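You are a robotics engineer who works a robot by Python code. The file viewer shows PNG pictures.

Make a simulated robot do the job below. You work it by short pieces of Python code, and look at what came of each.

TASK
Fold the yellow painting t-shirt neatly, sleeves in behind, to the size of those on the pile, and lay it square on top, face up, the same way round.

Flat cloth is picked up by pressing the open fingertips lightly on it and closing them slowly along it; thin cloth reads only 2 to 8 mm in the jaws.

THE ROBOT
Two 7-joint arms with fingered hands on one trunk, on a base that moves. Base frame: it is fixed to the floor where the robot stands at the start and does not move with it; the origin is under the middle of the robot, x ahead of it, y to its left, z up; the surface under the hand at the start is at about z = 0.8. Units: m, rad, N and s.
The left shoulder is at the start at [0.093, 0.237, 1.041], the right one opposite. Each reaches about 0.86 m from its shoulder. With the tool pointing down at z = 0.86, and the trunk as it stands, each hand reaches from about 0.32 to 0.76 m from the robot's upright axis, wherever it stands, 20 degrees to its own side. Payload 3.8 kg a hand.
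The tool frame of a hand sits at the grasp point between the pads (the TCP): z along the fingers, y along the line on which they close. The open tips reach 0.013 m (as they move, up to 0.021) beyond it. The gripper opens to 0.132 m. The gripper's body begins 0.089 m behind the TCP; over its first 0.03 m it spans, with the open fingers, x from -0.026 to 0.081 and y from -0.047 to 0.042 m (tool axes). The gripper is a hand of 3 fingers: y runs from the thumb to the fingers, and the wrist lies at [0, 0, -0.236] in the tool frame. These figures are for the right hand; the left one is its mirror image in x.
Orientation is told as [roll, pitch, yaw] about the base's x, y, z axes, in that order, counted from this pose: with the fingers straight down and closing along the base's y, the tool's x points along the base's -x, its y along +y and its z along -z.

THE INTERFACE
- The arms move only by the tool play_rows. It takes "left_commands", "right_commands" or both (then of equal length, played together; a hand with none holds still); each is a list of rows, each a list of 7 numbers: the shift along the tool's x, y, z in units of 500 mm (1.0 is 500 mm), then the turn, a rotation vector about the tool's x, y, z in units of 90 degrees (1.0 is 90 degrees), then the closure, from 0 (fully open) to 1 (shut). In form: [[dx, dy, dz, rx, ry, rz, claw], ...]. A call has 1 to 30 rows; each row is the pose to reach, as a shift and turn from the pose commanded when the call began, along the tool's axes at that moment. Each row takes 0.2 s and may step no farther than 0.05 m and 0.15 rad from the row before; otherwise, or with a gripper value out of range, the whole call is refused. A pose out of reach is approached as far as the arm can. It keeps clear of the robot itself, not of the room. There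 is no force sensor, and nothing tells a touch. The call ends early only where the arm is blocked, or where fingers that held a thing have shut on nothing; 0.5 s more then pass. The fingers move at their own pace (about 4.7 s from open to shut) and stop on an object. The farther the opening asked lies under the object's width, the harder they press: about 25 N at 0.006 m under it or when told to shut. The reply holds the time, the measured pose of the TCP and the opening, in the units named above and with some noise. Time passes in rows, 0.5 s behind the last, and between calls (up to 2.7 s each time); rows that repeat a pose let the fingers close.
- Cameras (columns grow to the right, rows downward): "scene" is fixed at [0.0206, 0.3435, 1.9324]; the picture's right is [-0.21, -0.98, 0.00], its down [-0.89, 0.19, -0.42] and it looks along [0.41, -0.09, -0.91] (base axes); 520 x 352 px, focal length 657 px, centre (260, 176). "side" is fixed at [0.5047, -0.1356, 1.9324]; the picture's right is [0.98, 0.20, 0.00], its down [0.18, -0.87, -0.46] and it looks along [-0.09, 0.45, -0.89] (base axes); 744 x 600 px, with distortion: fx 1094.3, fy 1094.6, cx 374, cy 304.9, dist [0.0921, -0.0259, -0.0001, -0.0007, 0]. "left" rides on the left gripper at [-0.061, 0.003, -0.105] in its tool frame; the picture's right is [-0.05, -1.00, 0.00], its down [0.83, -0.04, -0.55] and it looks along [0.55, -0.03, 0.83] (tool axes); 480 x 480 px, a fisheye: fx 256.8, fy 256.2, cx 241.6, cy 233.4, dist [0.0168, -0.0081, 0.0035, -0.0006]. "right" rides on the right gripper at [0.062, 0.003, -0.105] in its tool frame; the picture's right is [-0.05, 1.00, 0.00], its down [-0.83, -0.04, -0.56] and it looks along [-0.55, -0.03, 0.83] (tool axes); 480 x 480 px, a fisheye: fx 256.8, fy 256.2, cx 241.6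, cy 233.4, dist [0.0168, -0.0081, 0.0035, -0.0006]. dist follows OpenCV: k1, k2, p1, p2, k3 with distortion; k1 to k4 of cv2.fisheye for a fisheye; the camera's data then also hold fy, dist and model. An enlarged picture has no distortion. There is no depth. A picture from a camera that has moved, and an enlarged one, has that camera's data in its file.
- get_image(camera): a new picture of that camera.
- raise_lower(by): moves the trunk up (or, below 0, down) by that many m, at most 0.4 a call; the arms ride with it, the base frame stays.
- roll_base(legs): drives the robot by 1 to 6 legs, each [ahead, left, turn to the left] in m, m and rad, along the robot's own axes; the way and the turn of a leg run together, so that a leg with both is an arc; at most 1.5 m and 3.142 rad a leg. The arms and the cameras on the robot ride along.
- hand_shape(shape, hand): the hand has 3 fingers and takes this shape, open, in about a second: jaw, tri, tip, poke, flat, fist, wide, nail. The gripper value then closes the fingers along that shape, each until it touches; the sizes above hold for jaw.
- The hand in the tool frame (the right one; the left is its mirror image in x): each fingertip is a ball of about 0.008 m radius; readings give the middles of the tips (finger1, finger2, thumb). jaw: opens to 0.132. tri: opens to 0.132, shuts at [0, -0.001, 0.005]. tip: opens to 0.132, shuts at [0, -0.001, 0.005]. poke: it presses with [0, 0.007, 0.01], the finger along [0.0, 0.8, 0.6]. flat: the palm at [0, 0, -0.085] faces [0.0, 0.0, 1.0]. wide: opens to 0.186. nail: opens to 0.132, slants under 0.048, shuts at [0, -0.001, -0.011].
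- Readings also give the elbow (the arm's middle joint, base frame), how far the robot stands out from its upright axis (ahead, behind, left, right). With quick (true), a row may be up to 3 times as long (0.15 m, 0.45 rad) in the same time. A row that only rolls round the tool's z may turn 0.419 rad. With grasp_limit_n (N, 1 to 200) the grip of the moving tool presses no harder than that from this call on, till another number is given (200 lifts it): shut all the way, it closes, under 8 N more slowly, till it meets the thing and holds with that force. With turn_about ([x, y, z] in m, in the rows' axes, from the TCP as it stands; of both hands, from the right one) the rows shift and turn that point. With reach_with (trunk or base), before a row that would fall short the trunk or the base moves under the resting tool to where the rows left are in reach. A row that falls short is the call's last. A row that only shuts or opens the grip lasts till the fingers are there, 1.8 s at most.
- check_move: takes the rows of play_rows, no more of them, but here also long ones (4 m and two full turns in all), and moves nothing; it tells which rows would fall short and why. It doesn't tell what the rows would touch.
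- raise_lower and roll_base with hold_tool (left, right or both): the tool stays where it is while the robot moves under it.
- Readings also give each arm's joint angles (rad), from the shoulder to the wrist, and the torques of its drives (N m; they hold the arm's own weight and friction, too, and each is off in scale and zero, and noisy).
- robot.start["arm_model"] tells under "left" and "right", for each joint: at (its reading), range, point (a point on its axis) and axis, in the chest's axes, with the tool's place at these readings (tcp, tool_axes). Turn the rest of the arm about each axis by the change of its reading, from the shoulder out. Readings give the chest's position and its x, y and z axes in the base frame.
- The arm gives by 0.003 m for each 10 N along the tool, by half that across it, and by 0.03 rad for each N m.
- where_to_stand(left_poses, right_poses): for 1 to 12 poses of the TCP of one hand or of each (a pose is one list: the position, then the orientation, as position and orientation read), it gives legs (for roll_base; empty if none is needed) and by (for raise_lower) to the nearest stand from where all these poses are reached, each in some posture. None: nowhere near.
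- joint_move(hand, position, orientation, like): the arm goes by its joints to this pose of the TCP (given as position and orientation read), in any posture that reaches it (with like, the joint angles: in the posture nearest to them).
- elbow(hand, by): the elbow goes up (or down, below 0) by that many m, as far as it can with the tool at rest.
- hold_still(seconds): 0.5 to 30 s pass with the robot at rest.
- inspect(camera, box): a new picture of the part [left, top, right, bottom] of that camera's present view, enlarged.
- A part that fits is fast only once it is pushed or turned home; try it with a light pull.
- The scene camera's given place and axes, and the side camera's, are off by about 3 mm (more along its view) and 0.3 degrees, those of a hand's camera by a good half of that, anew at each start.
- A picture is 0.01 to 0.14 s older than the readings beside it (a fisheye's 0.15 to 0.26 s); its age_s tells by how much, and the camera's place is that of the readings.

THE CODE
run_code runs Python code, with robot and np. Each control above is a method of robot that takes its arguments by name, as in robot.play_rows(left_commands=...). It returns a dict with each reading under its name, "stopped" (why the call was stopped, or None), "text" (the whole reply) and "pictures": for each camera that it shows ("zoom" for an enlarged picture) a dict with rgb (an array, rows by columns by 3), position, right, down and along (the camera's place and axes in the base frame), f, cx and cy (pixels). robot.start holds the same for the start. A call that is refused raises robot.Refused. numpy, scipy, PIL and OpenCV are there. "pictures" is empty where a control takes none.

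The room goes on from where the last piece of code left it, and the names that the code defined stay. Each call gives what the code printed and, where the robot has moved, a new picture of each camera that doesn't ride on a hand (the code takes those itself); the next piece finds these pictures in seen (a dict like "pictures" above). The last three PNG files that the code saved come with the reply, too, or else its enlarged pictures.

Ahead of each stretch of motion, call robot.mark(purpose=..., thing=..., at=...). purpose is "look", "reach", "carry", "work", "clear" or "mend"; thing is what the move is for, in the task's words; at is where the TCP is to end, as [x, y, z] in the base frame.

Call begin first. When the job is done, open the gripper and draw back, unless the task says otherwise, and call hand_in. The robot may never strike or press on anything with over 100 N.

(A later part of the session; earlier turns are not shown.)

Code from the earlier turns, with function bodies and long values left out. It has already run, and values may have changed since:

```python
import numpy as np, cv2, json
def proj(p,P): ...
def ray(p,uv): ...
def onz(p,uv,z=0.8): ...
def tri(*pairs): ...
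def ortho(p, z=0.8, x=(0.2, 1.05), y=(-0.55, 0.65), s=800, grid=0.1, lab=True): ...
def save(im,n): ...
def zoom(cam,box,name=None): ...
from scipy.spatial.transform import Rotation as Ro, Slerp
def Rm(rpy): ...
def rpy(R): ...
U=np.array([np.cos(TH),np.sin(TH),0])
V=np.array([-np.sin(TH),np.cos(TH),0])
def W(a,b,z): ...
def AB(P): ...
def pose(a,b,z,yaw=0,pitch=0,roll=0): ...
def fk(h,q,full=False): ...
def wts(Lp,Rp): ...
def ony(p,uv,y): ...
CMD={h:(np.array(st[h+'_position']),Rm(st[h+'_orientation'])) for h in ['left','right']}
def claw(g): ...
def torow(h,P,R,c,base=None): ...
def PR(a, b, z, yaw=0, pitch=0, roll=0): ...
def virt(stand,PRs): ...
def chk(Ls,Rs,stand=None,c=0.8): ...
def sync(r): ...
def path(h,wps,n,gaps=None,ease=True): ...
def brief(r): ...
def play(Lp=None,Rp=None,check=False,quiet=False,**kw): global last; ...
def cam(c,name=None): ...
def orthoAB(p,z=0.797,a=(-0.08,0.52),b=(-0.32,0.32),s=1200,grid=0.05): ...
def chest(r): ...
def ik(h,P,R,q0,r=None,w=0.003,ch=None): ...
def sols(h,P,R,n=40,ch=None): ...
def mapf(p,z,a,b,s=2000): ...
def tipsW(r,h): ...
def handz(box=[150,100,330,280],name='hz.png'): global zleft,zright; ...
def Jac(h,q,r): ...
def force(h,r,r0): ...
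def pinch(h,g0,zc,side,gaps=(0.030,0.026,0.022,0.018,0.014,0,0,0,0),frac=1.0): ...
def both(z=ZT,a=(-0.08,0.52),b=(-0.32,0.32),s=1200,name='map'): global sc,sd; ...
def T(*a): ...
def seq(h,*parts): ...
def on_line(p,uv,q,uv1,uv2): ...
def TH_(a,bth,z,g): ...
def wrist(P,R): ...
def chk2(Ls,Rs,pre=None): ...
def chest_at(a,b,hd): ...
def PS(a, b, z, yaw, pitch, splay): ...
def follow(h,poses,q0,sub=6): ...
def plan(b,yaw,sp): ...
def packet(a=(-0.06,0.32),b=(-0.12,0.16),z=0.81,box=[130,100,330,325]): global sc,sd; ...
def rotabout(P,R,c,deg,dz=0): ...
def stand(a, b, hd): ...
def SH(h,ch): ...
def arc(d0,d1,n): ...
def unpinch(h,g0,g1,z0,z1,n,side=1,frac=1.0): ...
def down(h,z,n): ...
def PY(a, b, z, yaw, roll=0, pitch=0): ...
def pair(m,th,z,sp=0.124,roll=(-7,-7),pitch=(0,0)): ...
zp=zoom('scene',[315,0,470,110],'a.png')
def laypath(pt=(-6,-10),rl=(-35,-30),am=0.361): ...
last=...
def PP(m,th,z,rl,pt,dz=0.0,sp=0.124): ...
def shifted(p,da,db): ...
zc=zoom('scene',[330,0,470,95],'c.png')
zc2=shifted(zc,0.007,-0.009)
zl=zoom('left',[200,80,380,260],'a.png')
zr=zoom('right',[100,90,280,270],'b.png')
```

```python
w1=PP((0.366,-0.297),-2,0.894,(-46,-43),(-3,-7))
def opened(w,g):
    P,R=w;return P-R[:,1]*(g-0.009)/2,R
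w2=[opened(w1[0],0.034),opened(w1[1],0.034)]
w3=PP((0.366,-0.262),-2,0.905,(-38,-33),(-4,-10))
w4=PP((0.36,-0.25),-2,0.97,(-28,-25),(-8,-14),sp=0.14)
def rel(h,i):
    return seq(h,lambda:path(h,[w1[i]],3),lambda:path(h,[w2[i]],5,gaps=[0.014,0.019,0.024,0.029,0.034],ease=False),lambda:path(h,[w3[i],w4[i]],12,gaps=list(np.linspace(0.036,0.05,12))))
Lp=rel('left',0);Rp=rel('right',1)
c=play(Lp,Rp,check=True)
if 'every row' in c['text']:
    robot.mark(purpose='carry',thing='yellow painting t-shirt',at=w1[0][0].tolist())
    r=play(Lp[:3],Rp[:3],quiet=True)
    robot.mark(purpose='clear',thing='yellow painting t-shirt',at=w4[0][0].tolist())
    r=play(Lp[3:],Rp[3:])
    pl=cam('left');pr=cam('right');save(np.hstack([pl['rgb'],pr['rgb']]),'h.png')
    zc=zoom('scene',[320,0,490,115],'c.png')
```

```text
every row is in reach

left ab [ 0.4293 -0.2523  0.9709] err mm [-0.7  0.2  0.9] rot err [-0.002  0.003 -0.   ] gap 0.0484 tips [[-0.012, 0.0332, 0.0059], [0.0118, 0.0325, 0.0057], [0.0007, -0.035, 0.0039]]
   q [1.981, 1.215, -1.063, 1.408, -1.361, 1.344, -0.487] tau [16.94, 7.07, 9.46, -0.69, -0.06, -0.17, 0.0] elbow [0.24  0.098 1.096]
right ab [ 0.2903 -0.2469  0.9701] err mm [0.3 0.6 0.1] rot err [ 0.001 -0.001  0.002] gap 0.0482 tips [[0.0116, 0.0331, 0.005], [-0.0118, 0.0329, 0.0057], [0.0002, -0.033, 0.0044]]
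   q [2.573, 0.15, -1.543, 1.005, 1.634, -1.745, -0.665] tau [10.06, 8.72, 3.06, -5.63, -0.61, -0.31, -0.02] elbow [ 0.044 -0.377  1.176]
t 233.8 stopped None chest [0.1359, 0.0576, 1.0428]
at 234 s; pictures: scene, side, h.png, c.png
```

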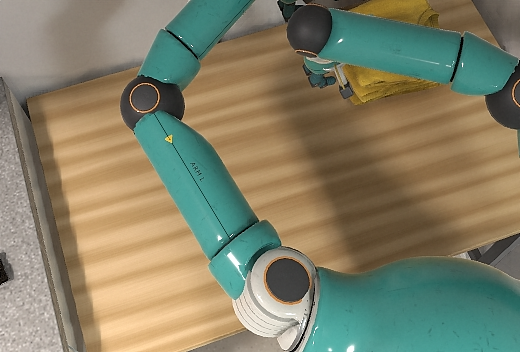

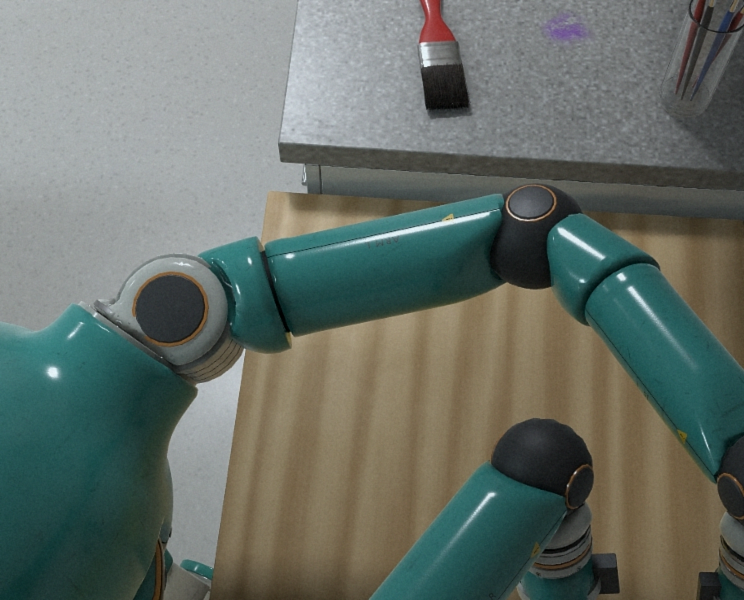

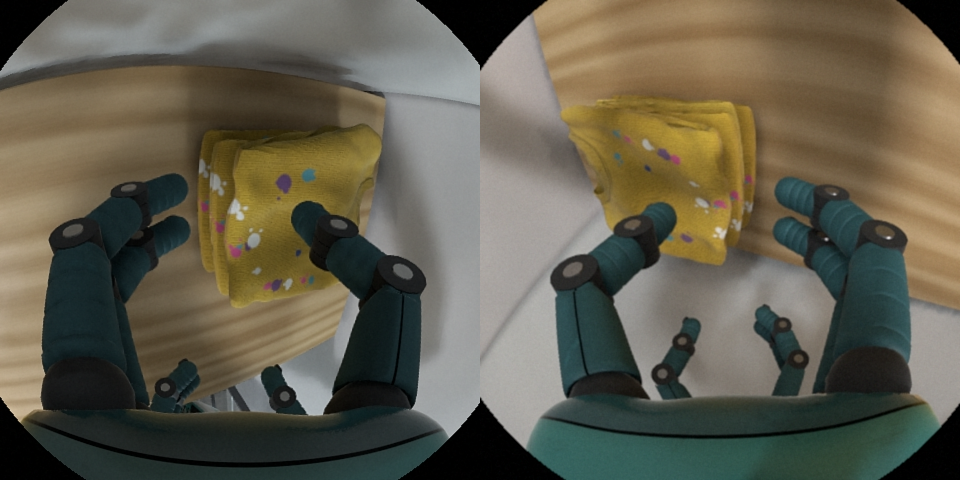

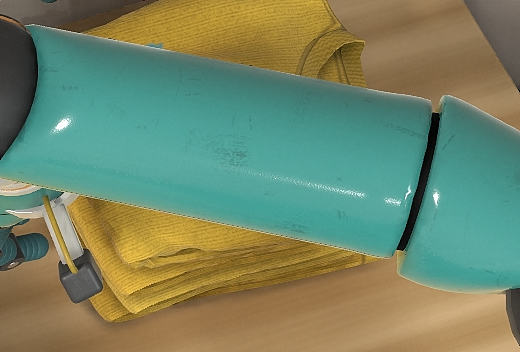

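```python
zl=zoom('left',[185,105,400,320],'a.png');zr=zoom('right',[70,70,285,285],'b.png')
print(AB(zl['position']),AB(zr['position']))
save(np.hstack([orthoAB(zl,0.888,a=(0.23,0.51),b=(-0.55,-0.25),s=2000),orthoAB(zr,0.888,a=(0.23,0.51),b=(-0.55,-0.25),s=2000)]),'m.png')
```

```text
[ 0.47808628 -0.1987306   1.068     ] [ 0.20700689 -0.20355697  1.0482    ]
at 234 s; pictures: a.png, b.png, m.png
```

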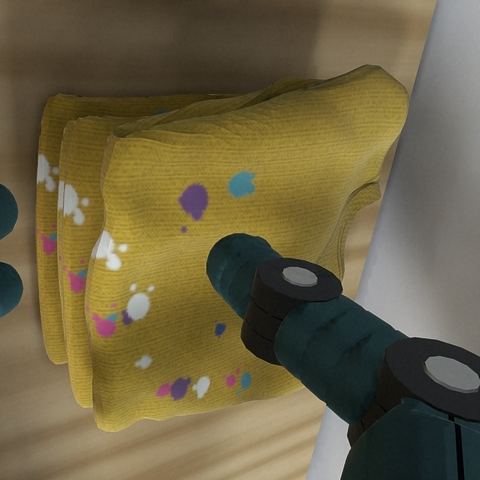

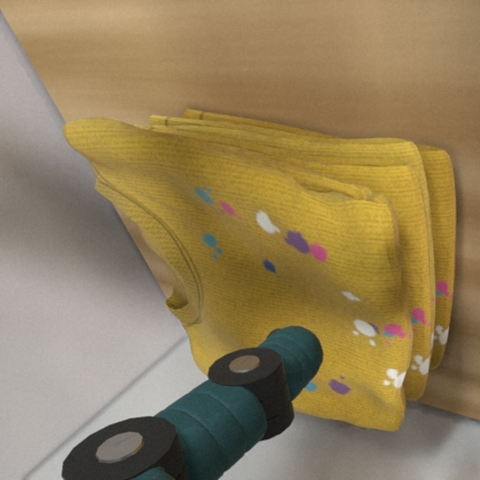

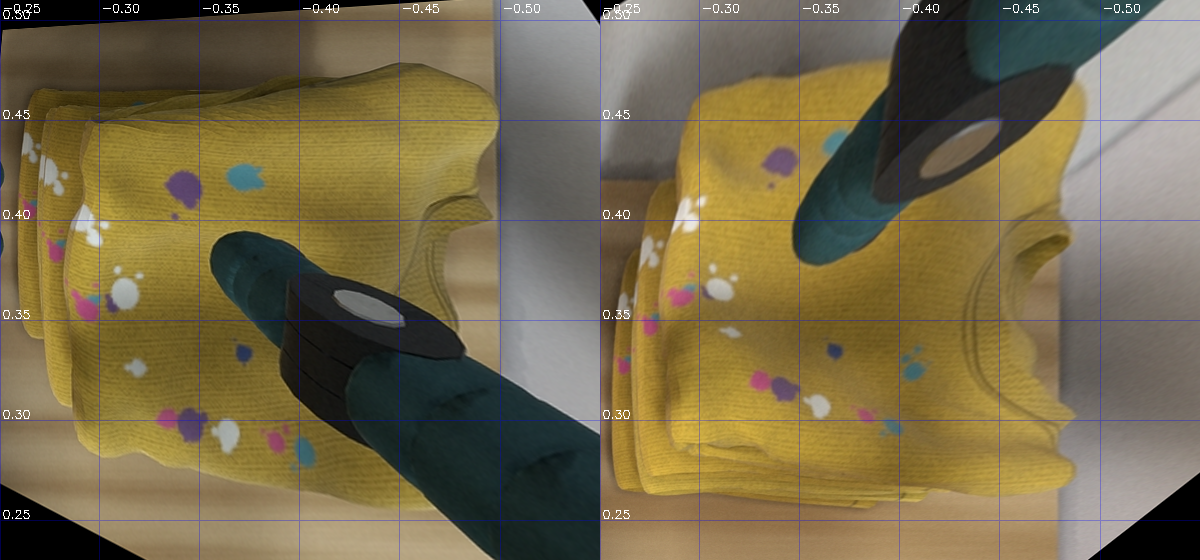

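```python
zw=zoom('left',[280,20,480,220],'a.png');zw2=zoom('right',[0,200,200,400],'b.png')
zw3=zoom('scene',[0,0,260,176],'c.png')
```

```text
at 234 s; pictures: a.png, b.png, c.png
```

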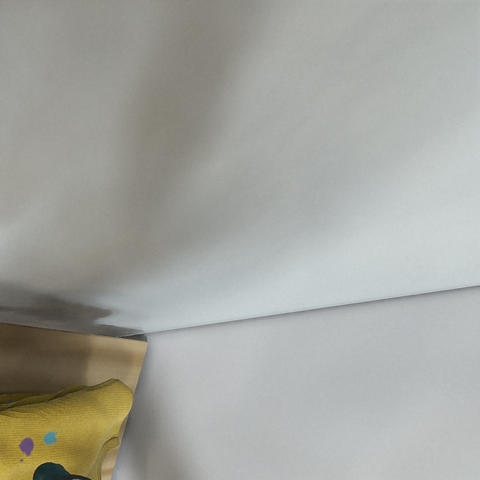

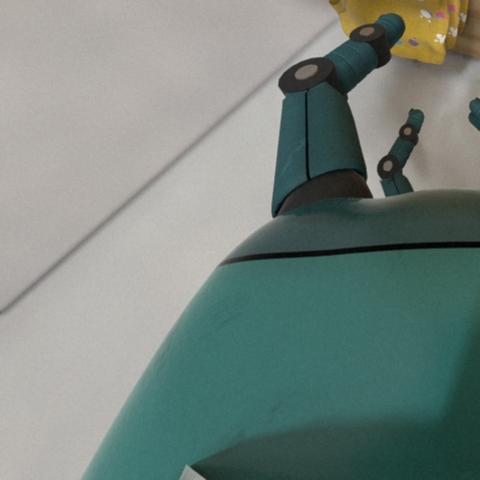

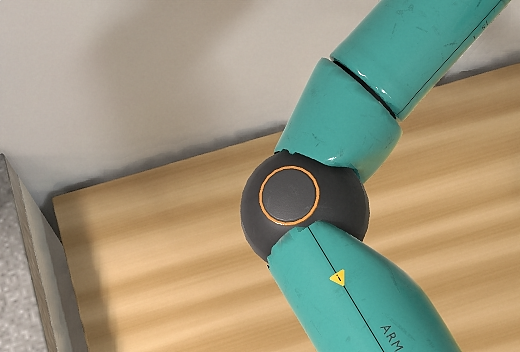

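```python
def az(p,uv):
    o,d=ray(p,uv);return AB(o)[:2],np.array([d@U,d@V])/np.hypot(d@U,d@V)
for ul,ur in [((478,287),(3,312)),((300,311),(150,183)),((160,331),(330,25))]:
    o1,d1=az(zw,ul);o2,d2=az(zw2,ur);t=np.linalg.solve(np.c_[d1,-d2],o2-o1);print(o1+t[0]*d1)
print('table corner',AB(onz(zw,(147,342),0.8)))
for nm,ul,ur in [('white',(139,305),(365,328)),('purple',(194,201),(339,386)),('blue',(220,329),(269,266)),('whiteL',(202,386),(266,222)),('tealL',(246,381),(203,194)),('pinkfold',(105,326),(394,331)),('pile pinkfold',(76,282),(417,317))]:
    print(nm,T((zl,ul),(zr,ur)))
```

```text
[ 0.55096976 -0.65956014]
[ 0.55084582 -0.65819981]
[ 0.54842458 -0.65180117]
table corner [ 0.53321711 -0.63792737  0.8       ]
white (array([ 0.3649, -0.3108,  0.8887]), array([0.0013, 0.0013]))
purple (array([ 0.4186, -0.3355,  0.8949]), array([0.0008, 0.0008]))
blue (array([ 0.3347, -0.3694,  0.8884]), array([0.0015, 0.0015]))
whiteL (array([ 0.3024, -0.3542,  0.8956]), array([0.0017, 0.0017]))
tealL (array([ 0.2928, -0.3918,  0.8948]), array([0.002, 0.002]))
pinkfold (array([ 0.3591, -0.2901,  0.8914]), array([0.0009, 0.0009]))
pile pinkfold (array([ 0.3712, -0.2883,  0.8621]), array([0.0003, 0.0003]))
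at 234 s; pictures: none, as the robot has not moved
```

```python
def Lw(a): return PR(a,-0.452,0.881,179,-7,-40)
def Rw(a): return PR(a,-0.458,0.887,0,-10,-35)
for w_,nm,tp in [(Lw(0.50),'L',[[-0.012,0.009,0.005],[0.012,0.009,0.005],[0,-0.009,0.004],[0,-0.04,-0.03]]),(Rw(0.238),'R',[[0.012,0.009,0.005],[-0.012,0.009,0.005],[0,-0.009,0.004],[-0.012,0.04,-0.03],[0.012,0.04,-0.03]])]:
    print(nm,[AB(w_[0]+w_[1]@np.array(t)).round(3).tolist() for t in tp])
qL=np.array(last['left_joint angles']);qR=np.array(last['right_joint angles'])
for st in [(-0.249,-0.163,-23),(-0.228,-0.195,-26)]:
    f=stand(*st);print(st)
    Ls=[PR(0.42,-0.30,0.98,60,-8,-30),PR(0.44,-0.37,0.97,120,-8,-35),PR(0.49,-0.44,0.93,179,-8,-40),Lw(0.50),Lw(0.464)]
    Rs=[PR(0.26,-0.31,0.97,0,-12,-28),PR(0.245,-0.38,0.96,0,-12,-30),PR(0.236,-0.45,0.92,0,-10,-35),Rw(0.238),Rw(0.274)]
    c=chk2([f(*w) for w in Ls],[f(*w) for w in Rs])
    ch=chest_at(*st)
    follow('left',[(w,ch) for w in Ls],qL);follow('right',[(w,ch) for w in Rs],qR)
```

```text
L [[0.489, -0.463, 0.882], [0.512, -0.461, 0.884], [0.501, -0.448, 0.872], [0.497, -0.402, 0.878]]
R [[0.227, -0.455, 0.876], [0.251, -0.452, 0.88], [0.239, -0.468, 0.889], [0.245, -0.407, 0.89], [0.221, -0.409, 0.887]]
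(-0.249, -0.163, -23)
left hand would fall short: row 3, 4, 5 (row 3: joint 7 at its end (1 is at the shoulder); short by 0.013 m and 0.698 rad; another posture of the arm reaches the last pose; with reach_with the robot looks for a place from which the rows are in reach)

left [ 0.42 -0.3   0.98] e 0.0000 [ 2.06  1.12 -1.13  1.38 -1.38  1.28  0.67] el [0.24 0.07 1.11]
left [ 0.44 -0.37  0.97] e 0.0000 [ 2.09  0.94 -1.19  1.16 -1.36  1.16  1.66] el [0.25 0.01 1.1 ]
left [ 0.49 -0.44  0.93] e 0.0000 [ 2.09  0.61 -1.19  0.57 -1.26  1.09  2.35] el [ 0.23 -0.09  1.08]
left [ 0.5   -0.452  0.881] e 0.0035 [ 2.08  0.41 -1.16  0.19 -1.2   1.1   2.11] el [ 0.21 -0.15  1.06]
left [ 0.464 -0.452  0.881] e 0.0000 [ 2.01  0.65 -1.24  0.77 -1.28  0.97  2.47] el [ 0.24 -0.07  1.05]
right [ 0.26 -0.31  0.97] e 0.0000 [ 2.55  0.38 -1.57  1.34  1.64 -1.76 -0.6 ] el [ 0.04 -0.44  1.19]
right [ 0.245 -0.38   0.96 ] e 0.0000 [ 2.52  0.57 -1.61  1.55  1.6  -1.74 -0.59] el [ 0.02 -0.51  1.2 ]
right [ 0.236 -0.45   0.92 ] e 0.0000 [ 2.46  0.67 -1.71  1.66  1.5  -1.72 -0.6 ] el [ 0.02 -0.54  1.18]
right [ 0.238 -0.458  0.887] e 0.0000 [ 2.41  0.67 -1.74  1.67  1.46 -1.67 -0.57] el [ 0.02 -0.55  1.16]
right [ 0.274 -0.458  0.887] e 0.0000 [ 2.39  0.6  -1.74  1.5   1.44 -1.65 -0.67] el [ 0.03 -0.53  1.15]
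(-0.228, -0.195, -26)
left hand would fall short: row 3, 4, 5 (row 3: joint 7 at its end (1 is at the shoulder); short by 0.01 m and 0.559 rad; another posture of the arm reaches the last pose; with reach_with the robot looks for a place from which the rows are in reach)

left [ 0.42 -0.3   0.98] e 0.0000 [ 2.    1.33 -1.11  1.6  -1.35  1.26  0.73] el [0.26 0.08 1.11]
left [ 0.44 -0.37  0.97] e 0.0000 [ 2.04  1.17 -1.18  1.43 -1.36  1.14  1.76] el [0.27 0.03 1.1 ]
left [ 0.49 -0.44  0.93] e 0.0000 [ 2.02  0.92 -1.24  1.05 -1.29  1.    2.58] el [ 0.28 -0.05  1.08]
left [ 0.5   -0.452  0.881] e 0.0000 [ 1.95  0.84 -1.23  0.93 -1.27  0.96  2.48] el [ 0.28 -0.07  1.05]
left [ 0.464 -0.452  0.881] e 0.0000 [ 1.95  0.92 -1.27  1.17 -1.34  0.9   2.66] el [ 0.28 -0.04  1.06]
right [ 0.26 -0.31  0.97] e 0.0000 [ 2.59  0.26 -1.53  1.3   1.66 -1.78 -0.56] el [ 0.05 -0.45  1.19]
right [ 0.245 -0.38   0.96 ] e 0.0000 [ 2.55  0.45 -1.57  1.53  1.63 -1.76 -0.54] el [ 0.04 -0.51  1.2 ]
right [ 0.236 -0.45   0.92 ] e 0.0000 [ 2.49  0.56 -1.67  1.66  1.54 -1.73 -0.53] el [ 0.03 -0.56  1.18]
right [ 0.238 -0.458  0.887] e 0.0000 [ 2.43  0.56 -1.71  1.68  1.49 -1.69 -0.51] el [ 0.04 -0.56  1.17]
right [ 0.274 -0.458  0.887] e 0.0000 [ 2.42  0.49 -1.72  1.5   1.47 -1.67 -0.61] el [ 0.05 -0.54  1.16]
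at 234 s; pictures: scene, side
```

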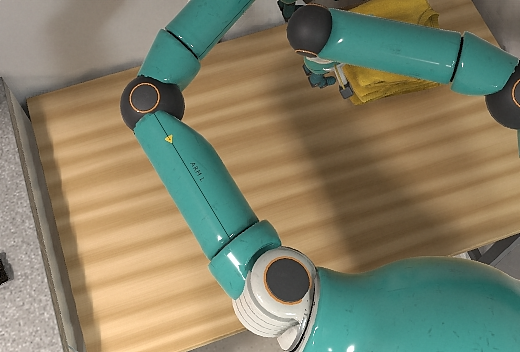

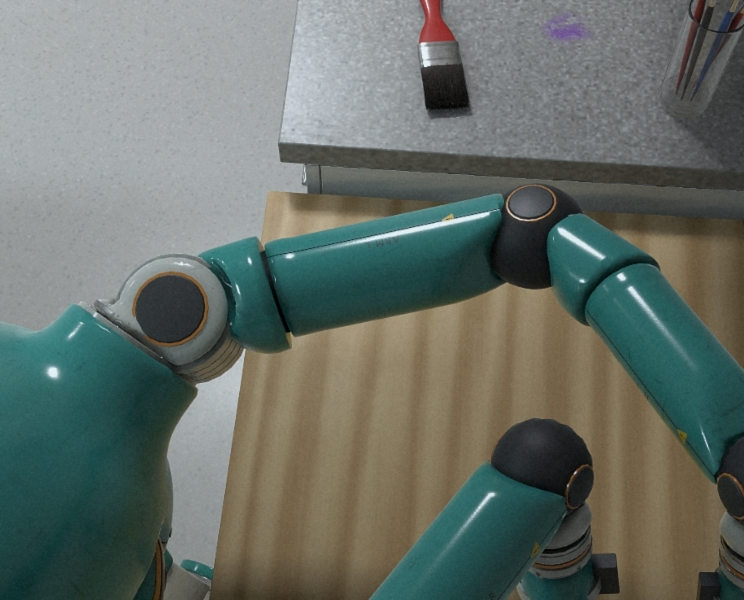

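```python
def Lw(a,z=0.881): return PR(a,-0.450,z,179,-12,-42)
def Rw(a,z=0.887): return PR(a,-0.458,z,0,-10,-35)
La=[PR(0.43,-0.29,0.985,50,-9,-29),PR(0.445,-0.35,0.98,105,-10,-34),PR(0.475,-0.41,0.955,155,-12,-40),Lw(0.498,0.92),Lw(0.501,0.884)]
Ra=[PR(0.262,-0.30,0.975,0,-13,-27),PR(0.245,-0.37,0.965,0,-12,-30),PR(0.235,-0.44,0.93,0,-10,-34),Rw(0.235,0.888)]
n=28
Lp=path('left',La,n,gaps=list(np.linspace(0.045,0.003,n-6))+[0.003]*6);Rp=path('right',Ra,n,gaps=list(np.linspace(0.045,0.003,n-6))+[0.003]*6)
Rs_=Ro.from_matrix([CMD['left'][1]]+[x[1] for x in Lp]);print((Rs_[:-1].inv()*Rs_[1:]).magnitude().max(),np.degrees((Rs_[0].inv()*Rs_[-1]).magnitude()))
def rows_unwrapped(h,p):
    out=[];prev=np.zeros(3)
    for x in p:
        r_=torow(h,*x);v=np.array(r_[3:6]);m=np.linalg.norm(v)
        if m>1e-6:
            v2=v*(m-4)/m
            if np.linalg.norm(v2-prev)<np.linalg.norm(v-prev): v=v2
        prev=v;out.append(r_[:3]+[float(t) for t in v]+[r_[6]])
    return out
LR=rows_unwrapped('left',Lp);RR=rows_unwrapped('right',Rp);print(np.round(LR[-1],3),np.round(LR[-8],3))
c=robot.check_move(left_commands=LR,right_commands=RR);print(c['text'][:500])
```

```text
0.16400018945953945 176.9532287905151
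[-0.108 -0.264  0.353  0.093  0.238 -2.018  0.977] [-0.084 -0.272  0.203  0.113  0.174 -1.807  0.962]
every row is in reach
left fingertips at the last pose, as now bent (base frame): [[0.863, -0.147, 0.9], [0.886, -0.141, 0.904], [0.868, -0.093, 0.859]]
right fingertips at the last pose, as now bent (base frame): [[0.594, -0.136, 0.863], [0.617, -0.131, 0.866], [0.612, -0.186, 0.904]]
at 234 s; pictures: scene, side
```

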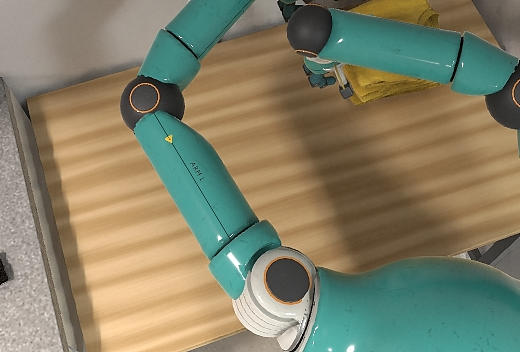

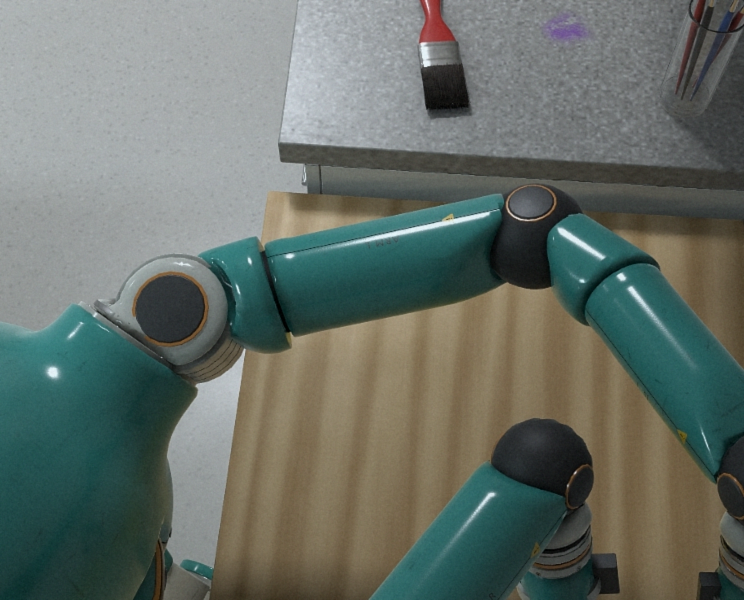

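```python
La=[PR(0.43,-0.29,0.985,50,-9,-29),PR(0.445,-0.35,0.98,105,-10,-34),PR(0.472,-0.405,0.962,150,-12,-40),PR(0.492,-0.44,0.935,172,-12,-42)]
Ra=[PR(0.262,-0.30,0.975,0,-13,-27),PR(0.245,-0.37,0.965,0,-12,-30),PR(0.236,-0.445,0.93,0,-10,-34)]
n=28;gp=list(np.linspace(0.045,0.003,n-4))+[0.003]*4
Lp=path('left',La,n,gaps=gp);Rp=path('right',Ra,n,gaps=gp)
Rs_=Ro.from_matrix([CMD['left'][1]]+[x[1] for x in Lp]);mx=(Rs_[:-1].inv()*Rs_[1:]).magnitude().max();print(mx)
c=play(Lp,Rp,check=True)
if 'every row' in c['text'] and mx<0.149:
    robot.mark(purpose='reach',thing='yellow painting t-shirt',at=Lw(0.501)[0].tolist())
    r=play(Lp,Rp)
    pl=cam('left');pr=cam('right');save(np.hstack([pl['rgb'],pr['rgb']]),'h.png')
    zc=zoom('scene',[320,0,490,115],'c.png')
```

```text
0.14692903923683664
every row is in reach

left ab [ 0.492  -0.4404  0.9348] err mm [-0.  -0.4 -0.2] rot err [ 0.002  0.001 -0.001] gap 0.0023 tips [[-0.0119, 0.01, 0.0059], [0.0118, 0.0092, 0.0052], [-0.0004, -0.0107, 0.0042]]
   q [2.054, 0.707, -1.187, 0.787, -1.354, 0.986, 2.386] tau [21.9, 7.57, 6.8, -0.03, 0.01, -0.39, 0.08] elbow [ 0.245 -0.065  1.07 ]
right ab [ 0.2362 -0.444   0.93  ] err mm [0.2 1.  0. ] rot err [ 0.002 -0.002 -0.   ] gap 0.0022 tips [[0.0117, 0.0097, 0.005], [-0.0114, 0.0087, 0.006], [-0.0003, -0.0096, 0.0035]]
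   q [2.463, 0.667, -1.667, 1.644, 1.515, -1.737, -0.607] tau [10.37, 5.68, 4.22, -4.84, -0.62, -0.32, 0.01] elbow [ 0.013 -0.545  1.181]
t 239.8 stopped None chest [0.136, 0.0577, 1.0427]
at 240 s; pictures: scene, side, h.png, c.png
```

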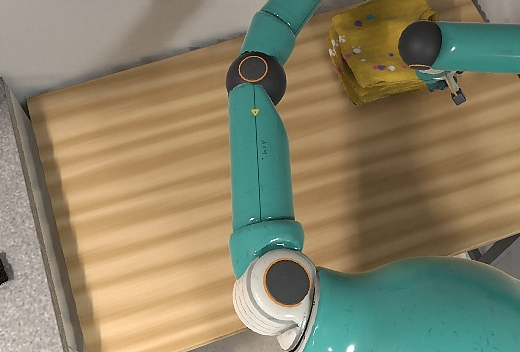

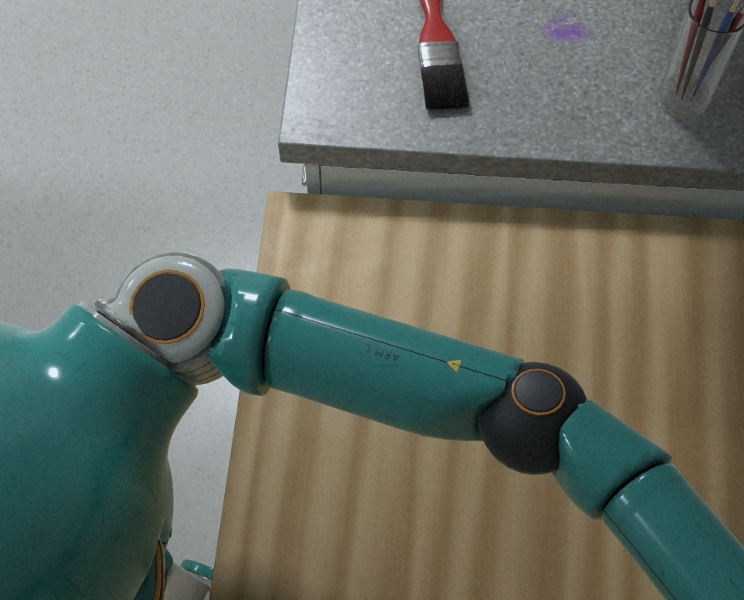

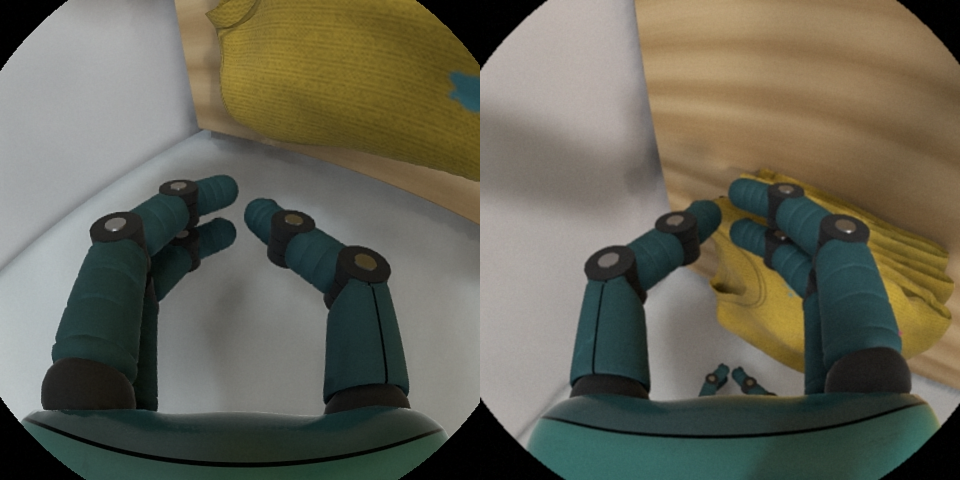

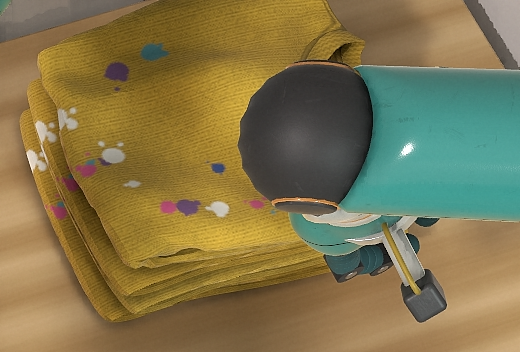

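```python
zl2=zoom('left',[180,0,380,200],'a.png');zr2=zoom('right',[190,160,420,390],'b.png')
print(AB(zl2['position']),AB(zr2['position']))
print('far shoulder', T((zl,(408,100)),(pl,(222,95))), T((zl,(395,80)),(pl,(232,118))),T((zl,(375,66)),(pl,(265,137))))
print('collar tip far',T((zl,(381,200)),(pl,(207,13))))
```

```text
[ 0.41042723 -0.376497    0.9978    ] [ 0.15775682 -0.38865543  1.0056    ]
far shoulder (array([ 0.4577, -0.5057,  0.8787]), array([0.0035, 0.0035])) (array([ 0.471 , -0.4959,  0.877 ]), array([0.0005, 0.0005])) (array([ 0.4778, -0.4666,  0.8809]), array([0.0005, 0.0005]))
collar tip far (array([ 0.3999, -0.4935,  0.8901]), array([0.0004, 0.0004]))
at 240 s; pictures: a.png, b.png
```

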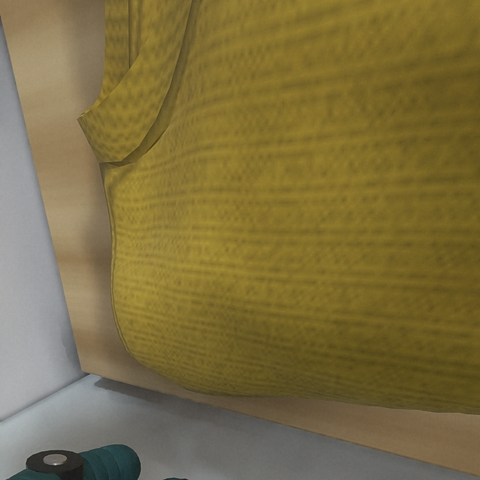

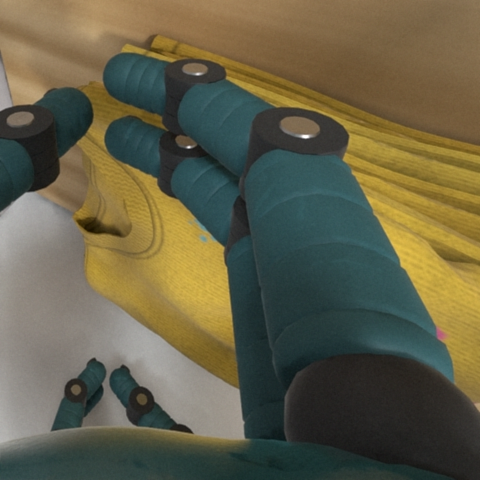

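```python
def Lw(a,z=0.877,b=-0.452): return PR(a,b,z,179,-12,-42)
Lp=seq('left',lambda:path('left',[Lw(0.500,0.90,-0.449),Lw(0.499,0.878)],7),lambda:path('left',[Lw(0.462,0.878,-0.457)],9))
Rp=seq('right',lambda:path('right',[Rw(0.235,0.905),Rw(0.238,0.886)],7),lambda:path('right',[Rw(0.274,0.886)],9))
c=play(Lp,Rp,check=True)
if 'every row' in c['text']:
    ref=last
    r=play(Lp[:7],Rp[:7],quiet=True)
    robot.mark(purpose='work',thing='yellow painting t-shirt',at=Lp[-1][0].tolist())
    r=play(Lp[7:],Rp[7:]);print(force('left',r,ref),force('right',r,ref))
    pl=cam('left');pr=cam('right');save(np.hstack([pl['rgb'],pr['rgb']]),'h.png')
    zc=zoom('scene',[320,0,490,115],'c.png')
```

```text
every row is in reach

left ab [ 0.4628 -0.4567  0.8795] err mm [0.8 0.3 1.5] rot err [ 0.    -0.004  0.003] gap 0.0023 tips [[-0.0119, 0.01, 0.0059], [0.0118, 0.0092, 0.0052], [0.0004, -0.0108, 0.0028]]
   q [1.976, 0.73, -1.253, 0.979, -1.438, 0.843, 2.665] tau [20.08, 5.75, 7.82, 0.07, 0.37, 0.01, 0.01] elbow [ 0.249 -0.051  1.046]
right ab [ 0.2742 -0.4576  0.8859] err mm [ 0.2  0.4 -0.1] rot err [ 0.001 -0.002 -0.002] gap 0.0022 tips [[0.0117, 0.0097, 0.005], [-0.0114, 0.0087, 0.006], [-0.0003, -0.0096, 0.0035]]
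   q [2.379, 0.59, -1.723, 1.489, 1.428, -1.662, -0.674] tau [10.83, 4.87, 4.16, -5.04, -0.74, -0.35, 0.05] elbow [ 0.032 -0.533  1.15 ]
t 243.9 stopped None chest [0.1361, 0.0577, 1.0429]
[-0.   2.6  2.4] [-0.7 -0.9 -0.1]
at 244 s; pictures: scene, side, h.png, c.png
```

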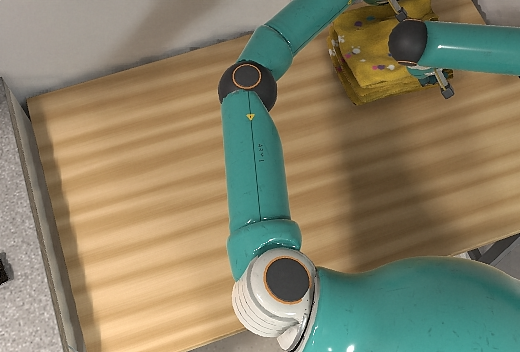

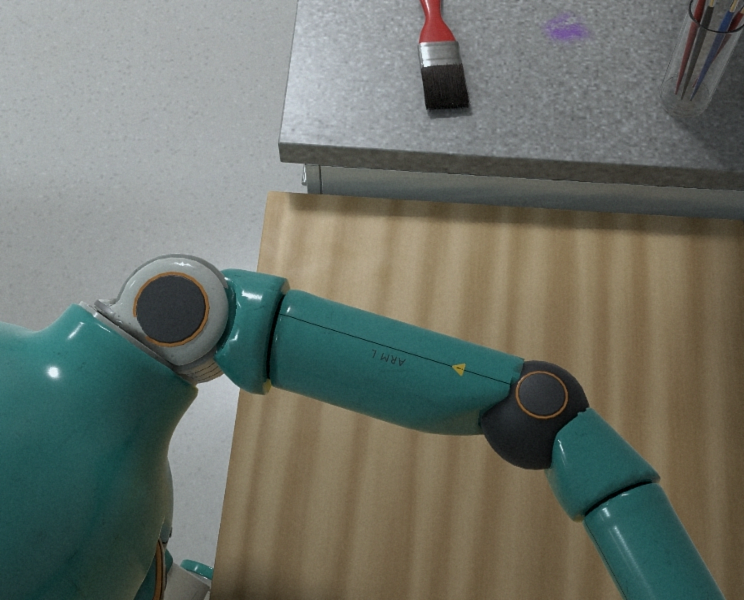

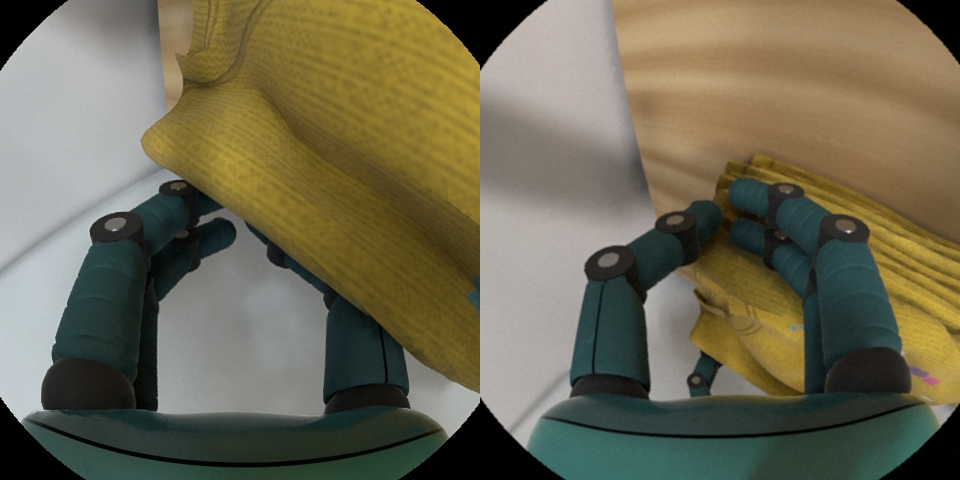

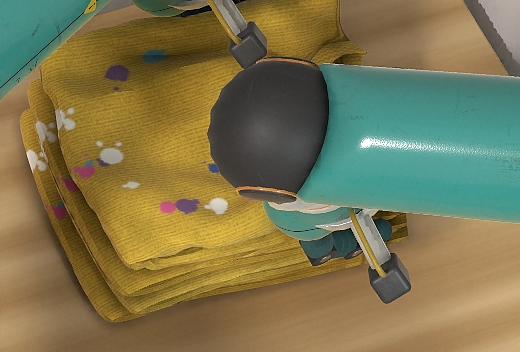

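```python
Lp=path('left',[Lw(0.487,0.884,-0.453),Lw(0.494,0.91,-0.447),PR(0.488,-0.42,0.965,179,-13,-38)],13)
Rp=path('right',[Rw(0.248,0.889),Rw(0.238,0.915),PR(0.236,-0.425,0.965,0,-10,-30)],13)
c=play(Lp,Rp,check=True)
if 'every row' in c['text']:
    robot.mark(purpose='clear',thing='yellow painting t-shirt',at=Lp[-1][0].tolist())
    r=play(Lp,Rp)
    pl=cam('left');pr=cam('right');save(np.hstack([pl['rgb'],pr['rgb']]),'h.png')
    zc=zoom('scene',[320,0,490,115],'c.png')
```

```text
every row is in reach

left ab [ 0.4878 -0.4194  0.9653] err mm [-0.2  0.6  0.3] rot err [-0.004 -0.001 -0.004] gap 0.0031 tips [[-0.0119, 0.01, 0.0059], [0.0118, 0.0092, 0.0052], [-0.0002, -0.01, 0.0043]]
   q [2.117, 0.764, -1.222, 0.852, -1.375, 1.066, 2.567] tau [21.57, 7.85, 7.57, -0.35, 0.04, -0.24, 0.08] elbow [ 0.245 -0.052  1.095]
right ab [ 0.2362 -0.4247  0.9652] err mm [0.2 0.3 0.2] rot err [0.001 0.003 0.001] gap 0.0032 tips [[0.0117, 0.0097, 0.005], [-0.0121, 0.0098, 0.0048], [-0.0003, -0.0096, 0.0035]]
   q [2.512, 0.668, -1.614, 1.595, 1.6, -1.749, -0.648] tau [10.42, 4.84, 4.37, -5.05, -0.58, -0.32, 0.05] elbow [ 0.008 -0.54   1.199]
t 247.0 stopped None chest [0.1357, 0.0578, 1.0439]
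at 247 s; pictures: scene, side, h.png, c.png
```

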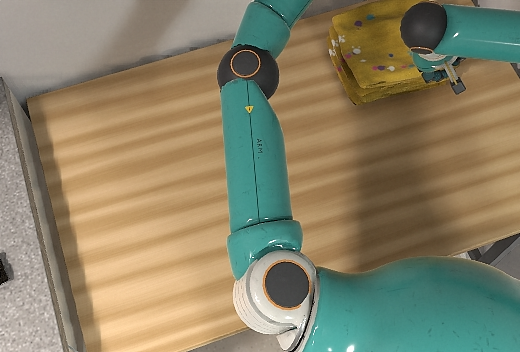

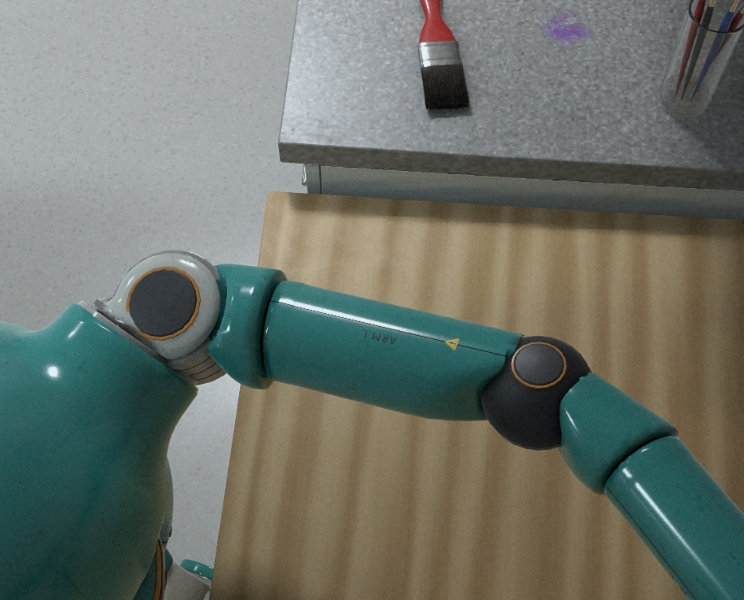

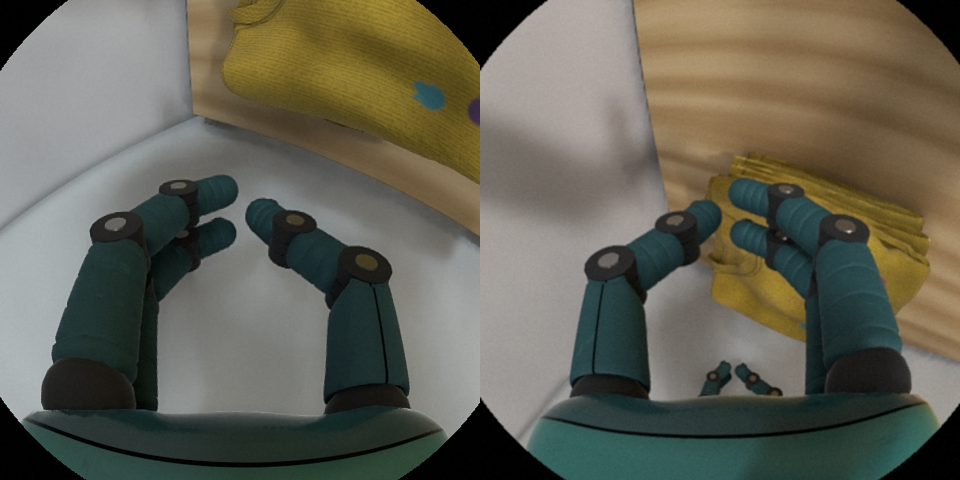

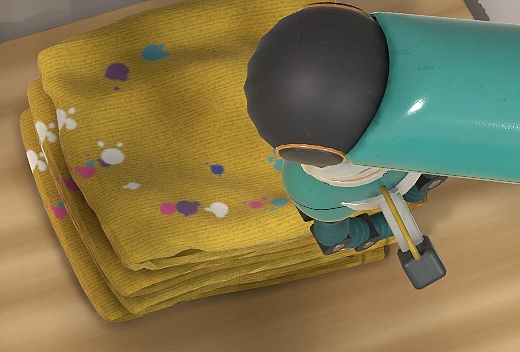

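```python
zr3=zoom('right',[205,130,345,270],'b.png');zl3=zoom('left',[200,0,400,200],'a.png')
zc2=shifted(zc,0.007,-0.009)
save(np.hstack([orthoAB(pl,0.885,a=(0.23,0.51),b=(-0.55,-0.25),s=1600),orthoAB(pr,0.885,a=(0.23,0.51),b=(-0.55,-0.25),s=1600),orthoAB(zc2,0.885,a=(0.23,0.51),b=(-0.55,-0.25),s=1600)]),'m.png')
```

```text
at 247 s; pictures: b.png, a.png, m.png
```

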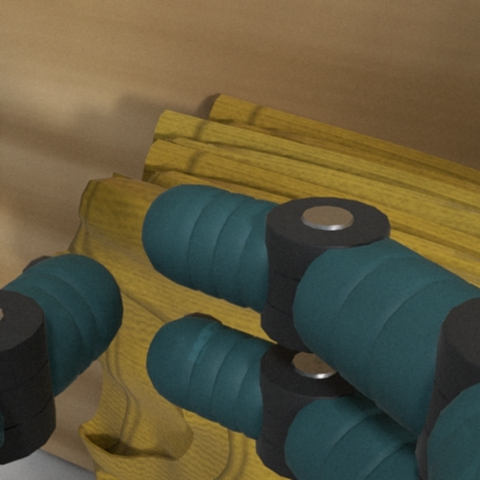

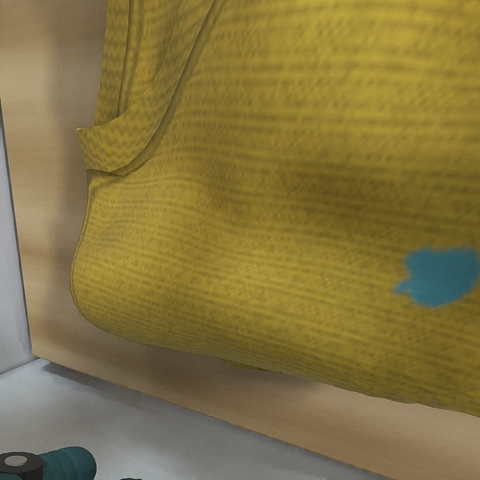

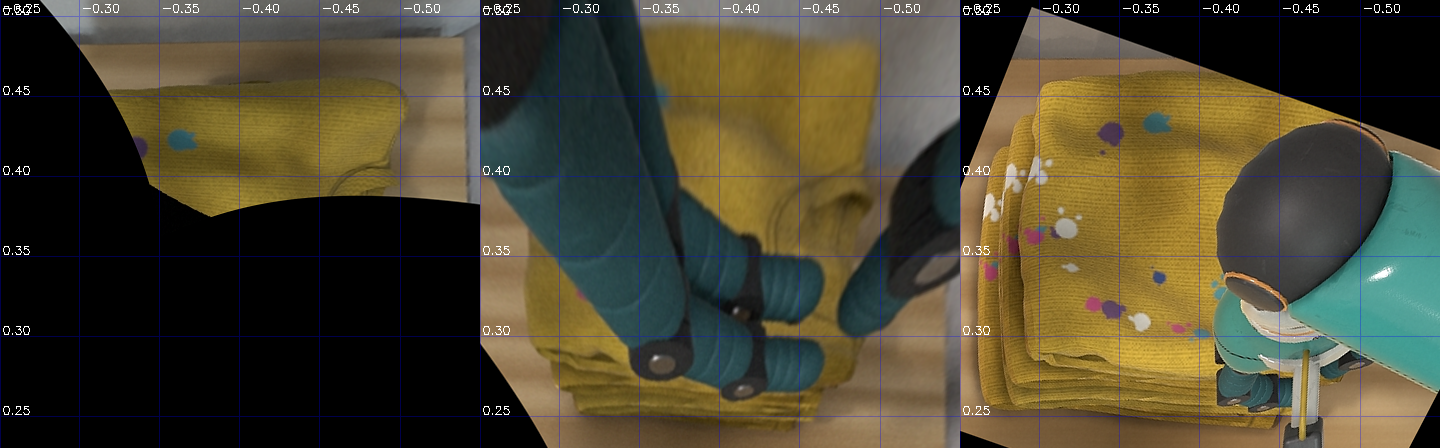

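```python
zc3=shifted(zoom('scene',[410,40,480,100],'c.png'),0.007,-0.009)
for z_ in (0.875,0.885):print(z_,[AB(onz(zr3,u,z_)).round(3) for u in [(113,175),(88,183),(150,184)]])
print('pile corners',[AB(onz(zr3,u,z_)).round(3) for u,z_ in [((153,142),0.85),((163,112),0.835),((218,95),0.805)]])
print('far shoulder',T((zl3,(71,285)),(pr,(231,304))),'collar tip',T((zl3,(77,129)),(zr3,(82,428))))
```

```text
0.875 [array([ 0.276, -0.48 ,  0.875]), array([ 0.28 , -0.488,  0.875]), array([ 0.275, -0.468,  0.875])]
0.885 [array([ 0.269, -0.473,  0.885]), array([ 0.273, -0.482,  0.885]), array([ 0.268, -0.462,  0.885])]
pile corners [array([ 0.278, -0.48 ,  0.85 ]), array([ 0.276, -0.484,  0.835]), array([ 0.282, -0.478,  0.805])]
far shoulder (array([ 0.4372, -0.4791,  0.9134]), array([0.0004, 0.0004])) collar tip (array([ 0.3931, -0.502 ,  0.8782]), array([0.0024, 0.0024]))
at 247 s; pictures: c.png
```

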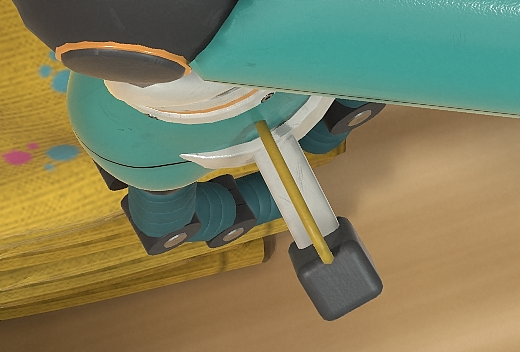

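```python
n=20;gp=list(np.linspace(0.01,0.13,n))
Lp=path('left',[PR(0.46,-0.34,1.01,160,-12,-30),PR(0.36,-0.08,1.03,90,-10,-10)],n,gaps=gp)
Rp=path('right',[PR(0.22,-0.39,1.0,0,-12,-25),PR(0.17,-0.33,1.01,0,-15,-15)],n,gaps=gp)
c=play(Lp,Rp,check=True)
if 'every row' in c['text']:
    robot.mark(purpose='clear',thing='yellow painting t-shirt',at=Lp[-1][0].tolist())
    r=play(Lp,Rp)
    zr4=zoom('right',[100,170,340,410],'b.png')
    zc=zoom('scene',[320,0,490,115],'c.png')
```

```text
every row is in reach

left ab [ 0.3594 -0.0796  1.0306] err mm [-0.6  0.4  0.6] rot err [ 0.002 -0.001 -0.002] gap 0.1291 tips [[-0.0122, 0.0727, 0.0045], [0.0123, 0.0728, 0.004], [0.0, -0.0743, 0.0038]]
   q [2.145, 1.602, -1.112, 1.751, -1.304, 1.695, 1.129] tau [11.96, 2.48, 8.61, -1.84, -0.12, 0.02, 0.07] elbow [0.178 0.199 1.147]
right ab [ 0.1704 -0.3299  1.0097] err mm [ 0.4  0.1 -0.3] rot err [ 0.001 -0.002 -0.004] gap 0.1307 tips [[0.0121, 0.0719, 0.0051], [-0.0121, 0.0726, 0.0065], [0.0, -0.074, 0.0043]]
   q [2.585, 0.721, -1.41, 1.82, 1.78, -1.684, -0.372] tau [9.15, 4.06, 4.28, -5.59, -0.36, -0.23, 0.04] elbow [-0.012 -0.544  1.228]
t 251.5 stopped None chest [0.1358, 0.0577, 1.0442]
at 251 s; pictures: scene, side, b.png, c.png
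```

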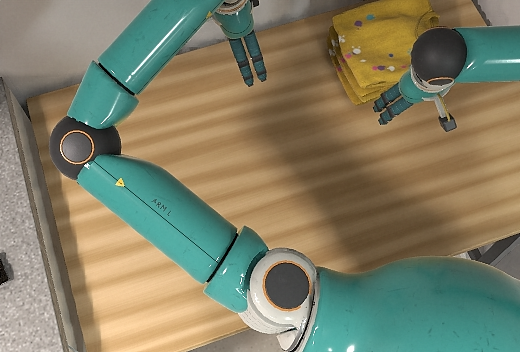

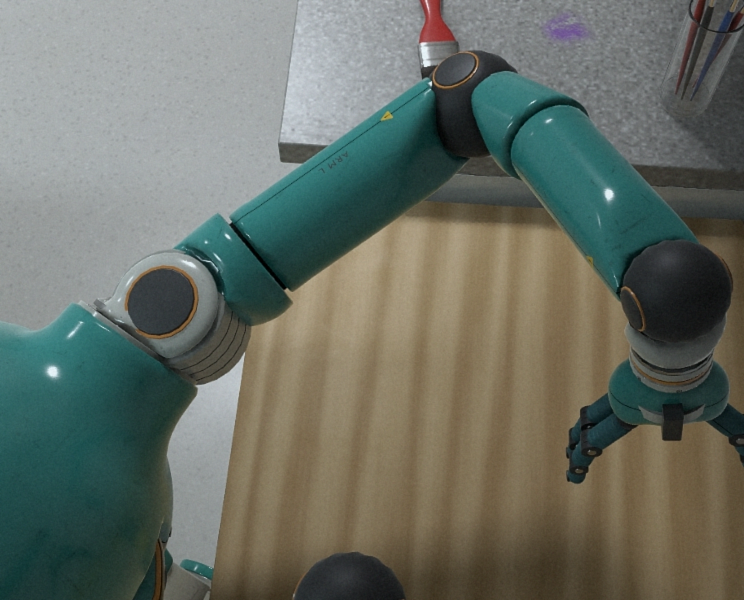

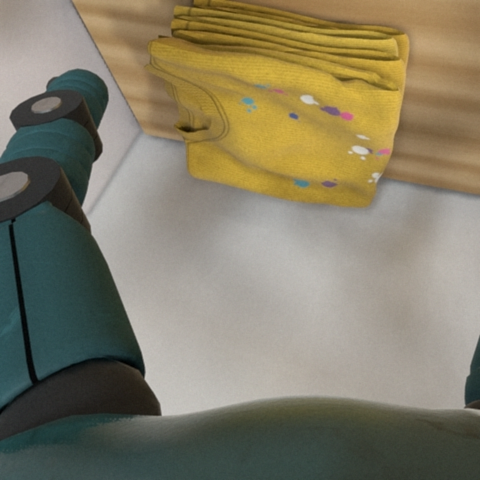

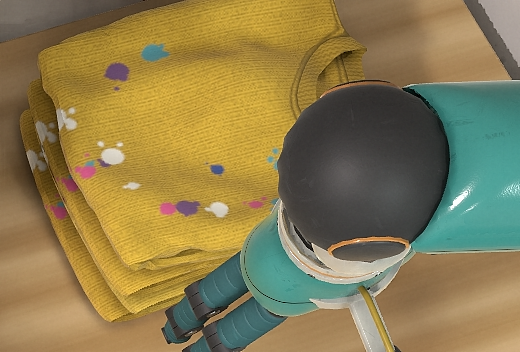

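```python
zr4=zoom('right',[160,150,310,300],'b.png');pl=cam('left','a.png')
uv=proj(pl,W(0.367,-0.39,0.87));print(uv)
zl4=zoom('left',[int(uv[0]-60),int(uv[1]-60),int(uv[0]+60),int(uv[1]+60)],'c.png')
```

```text
[216.99393593 292.87326418]
at 251 s; pictures: b.png, a.png, c.png
```

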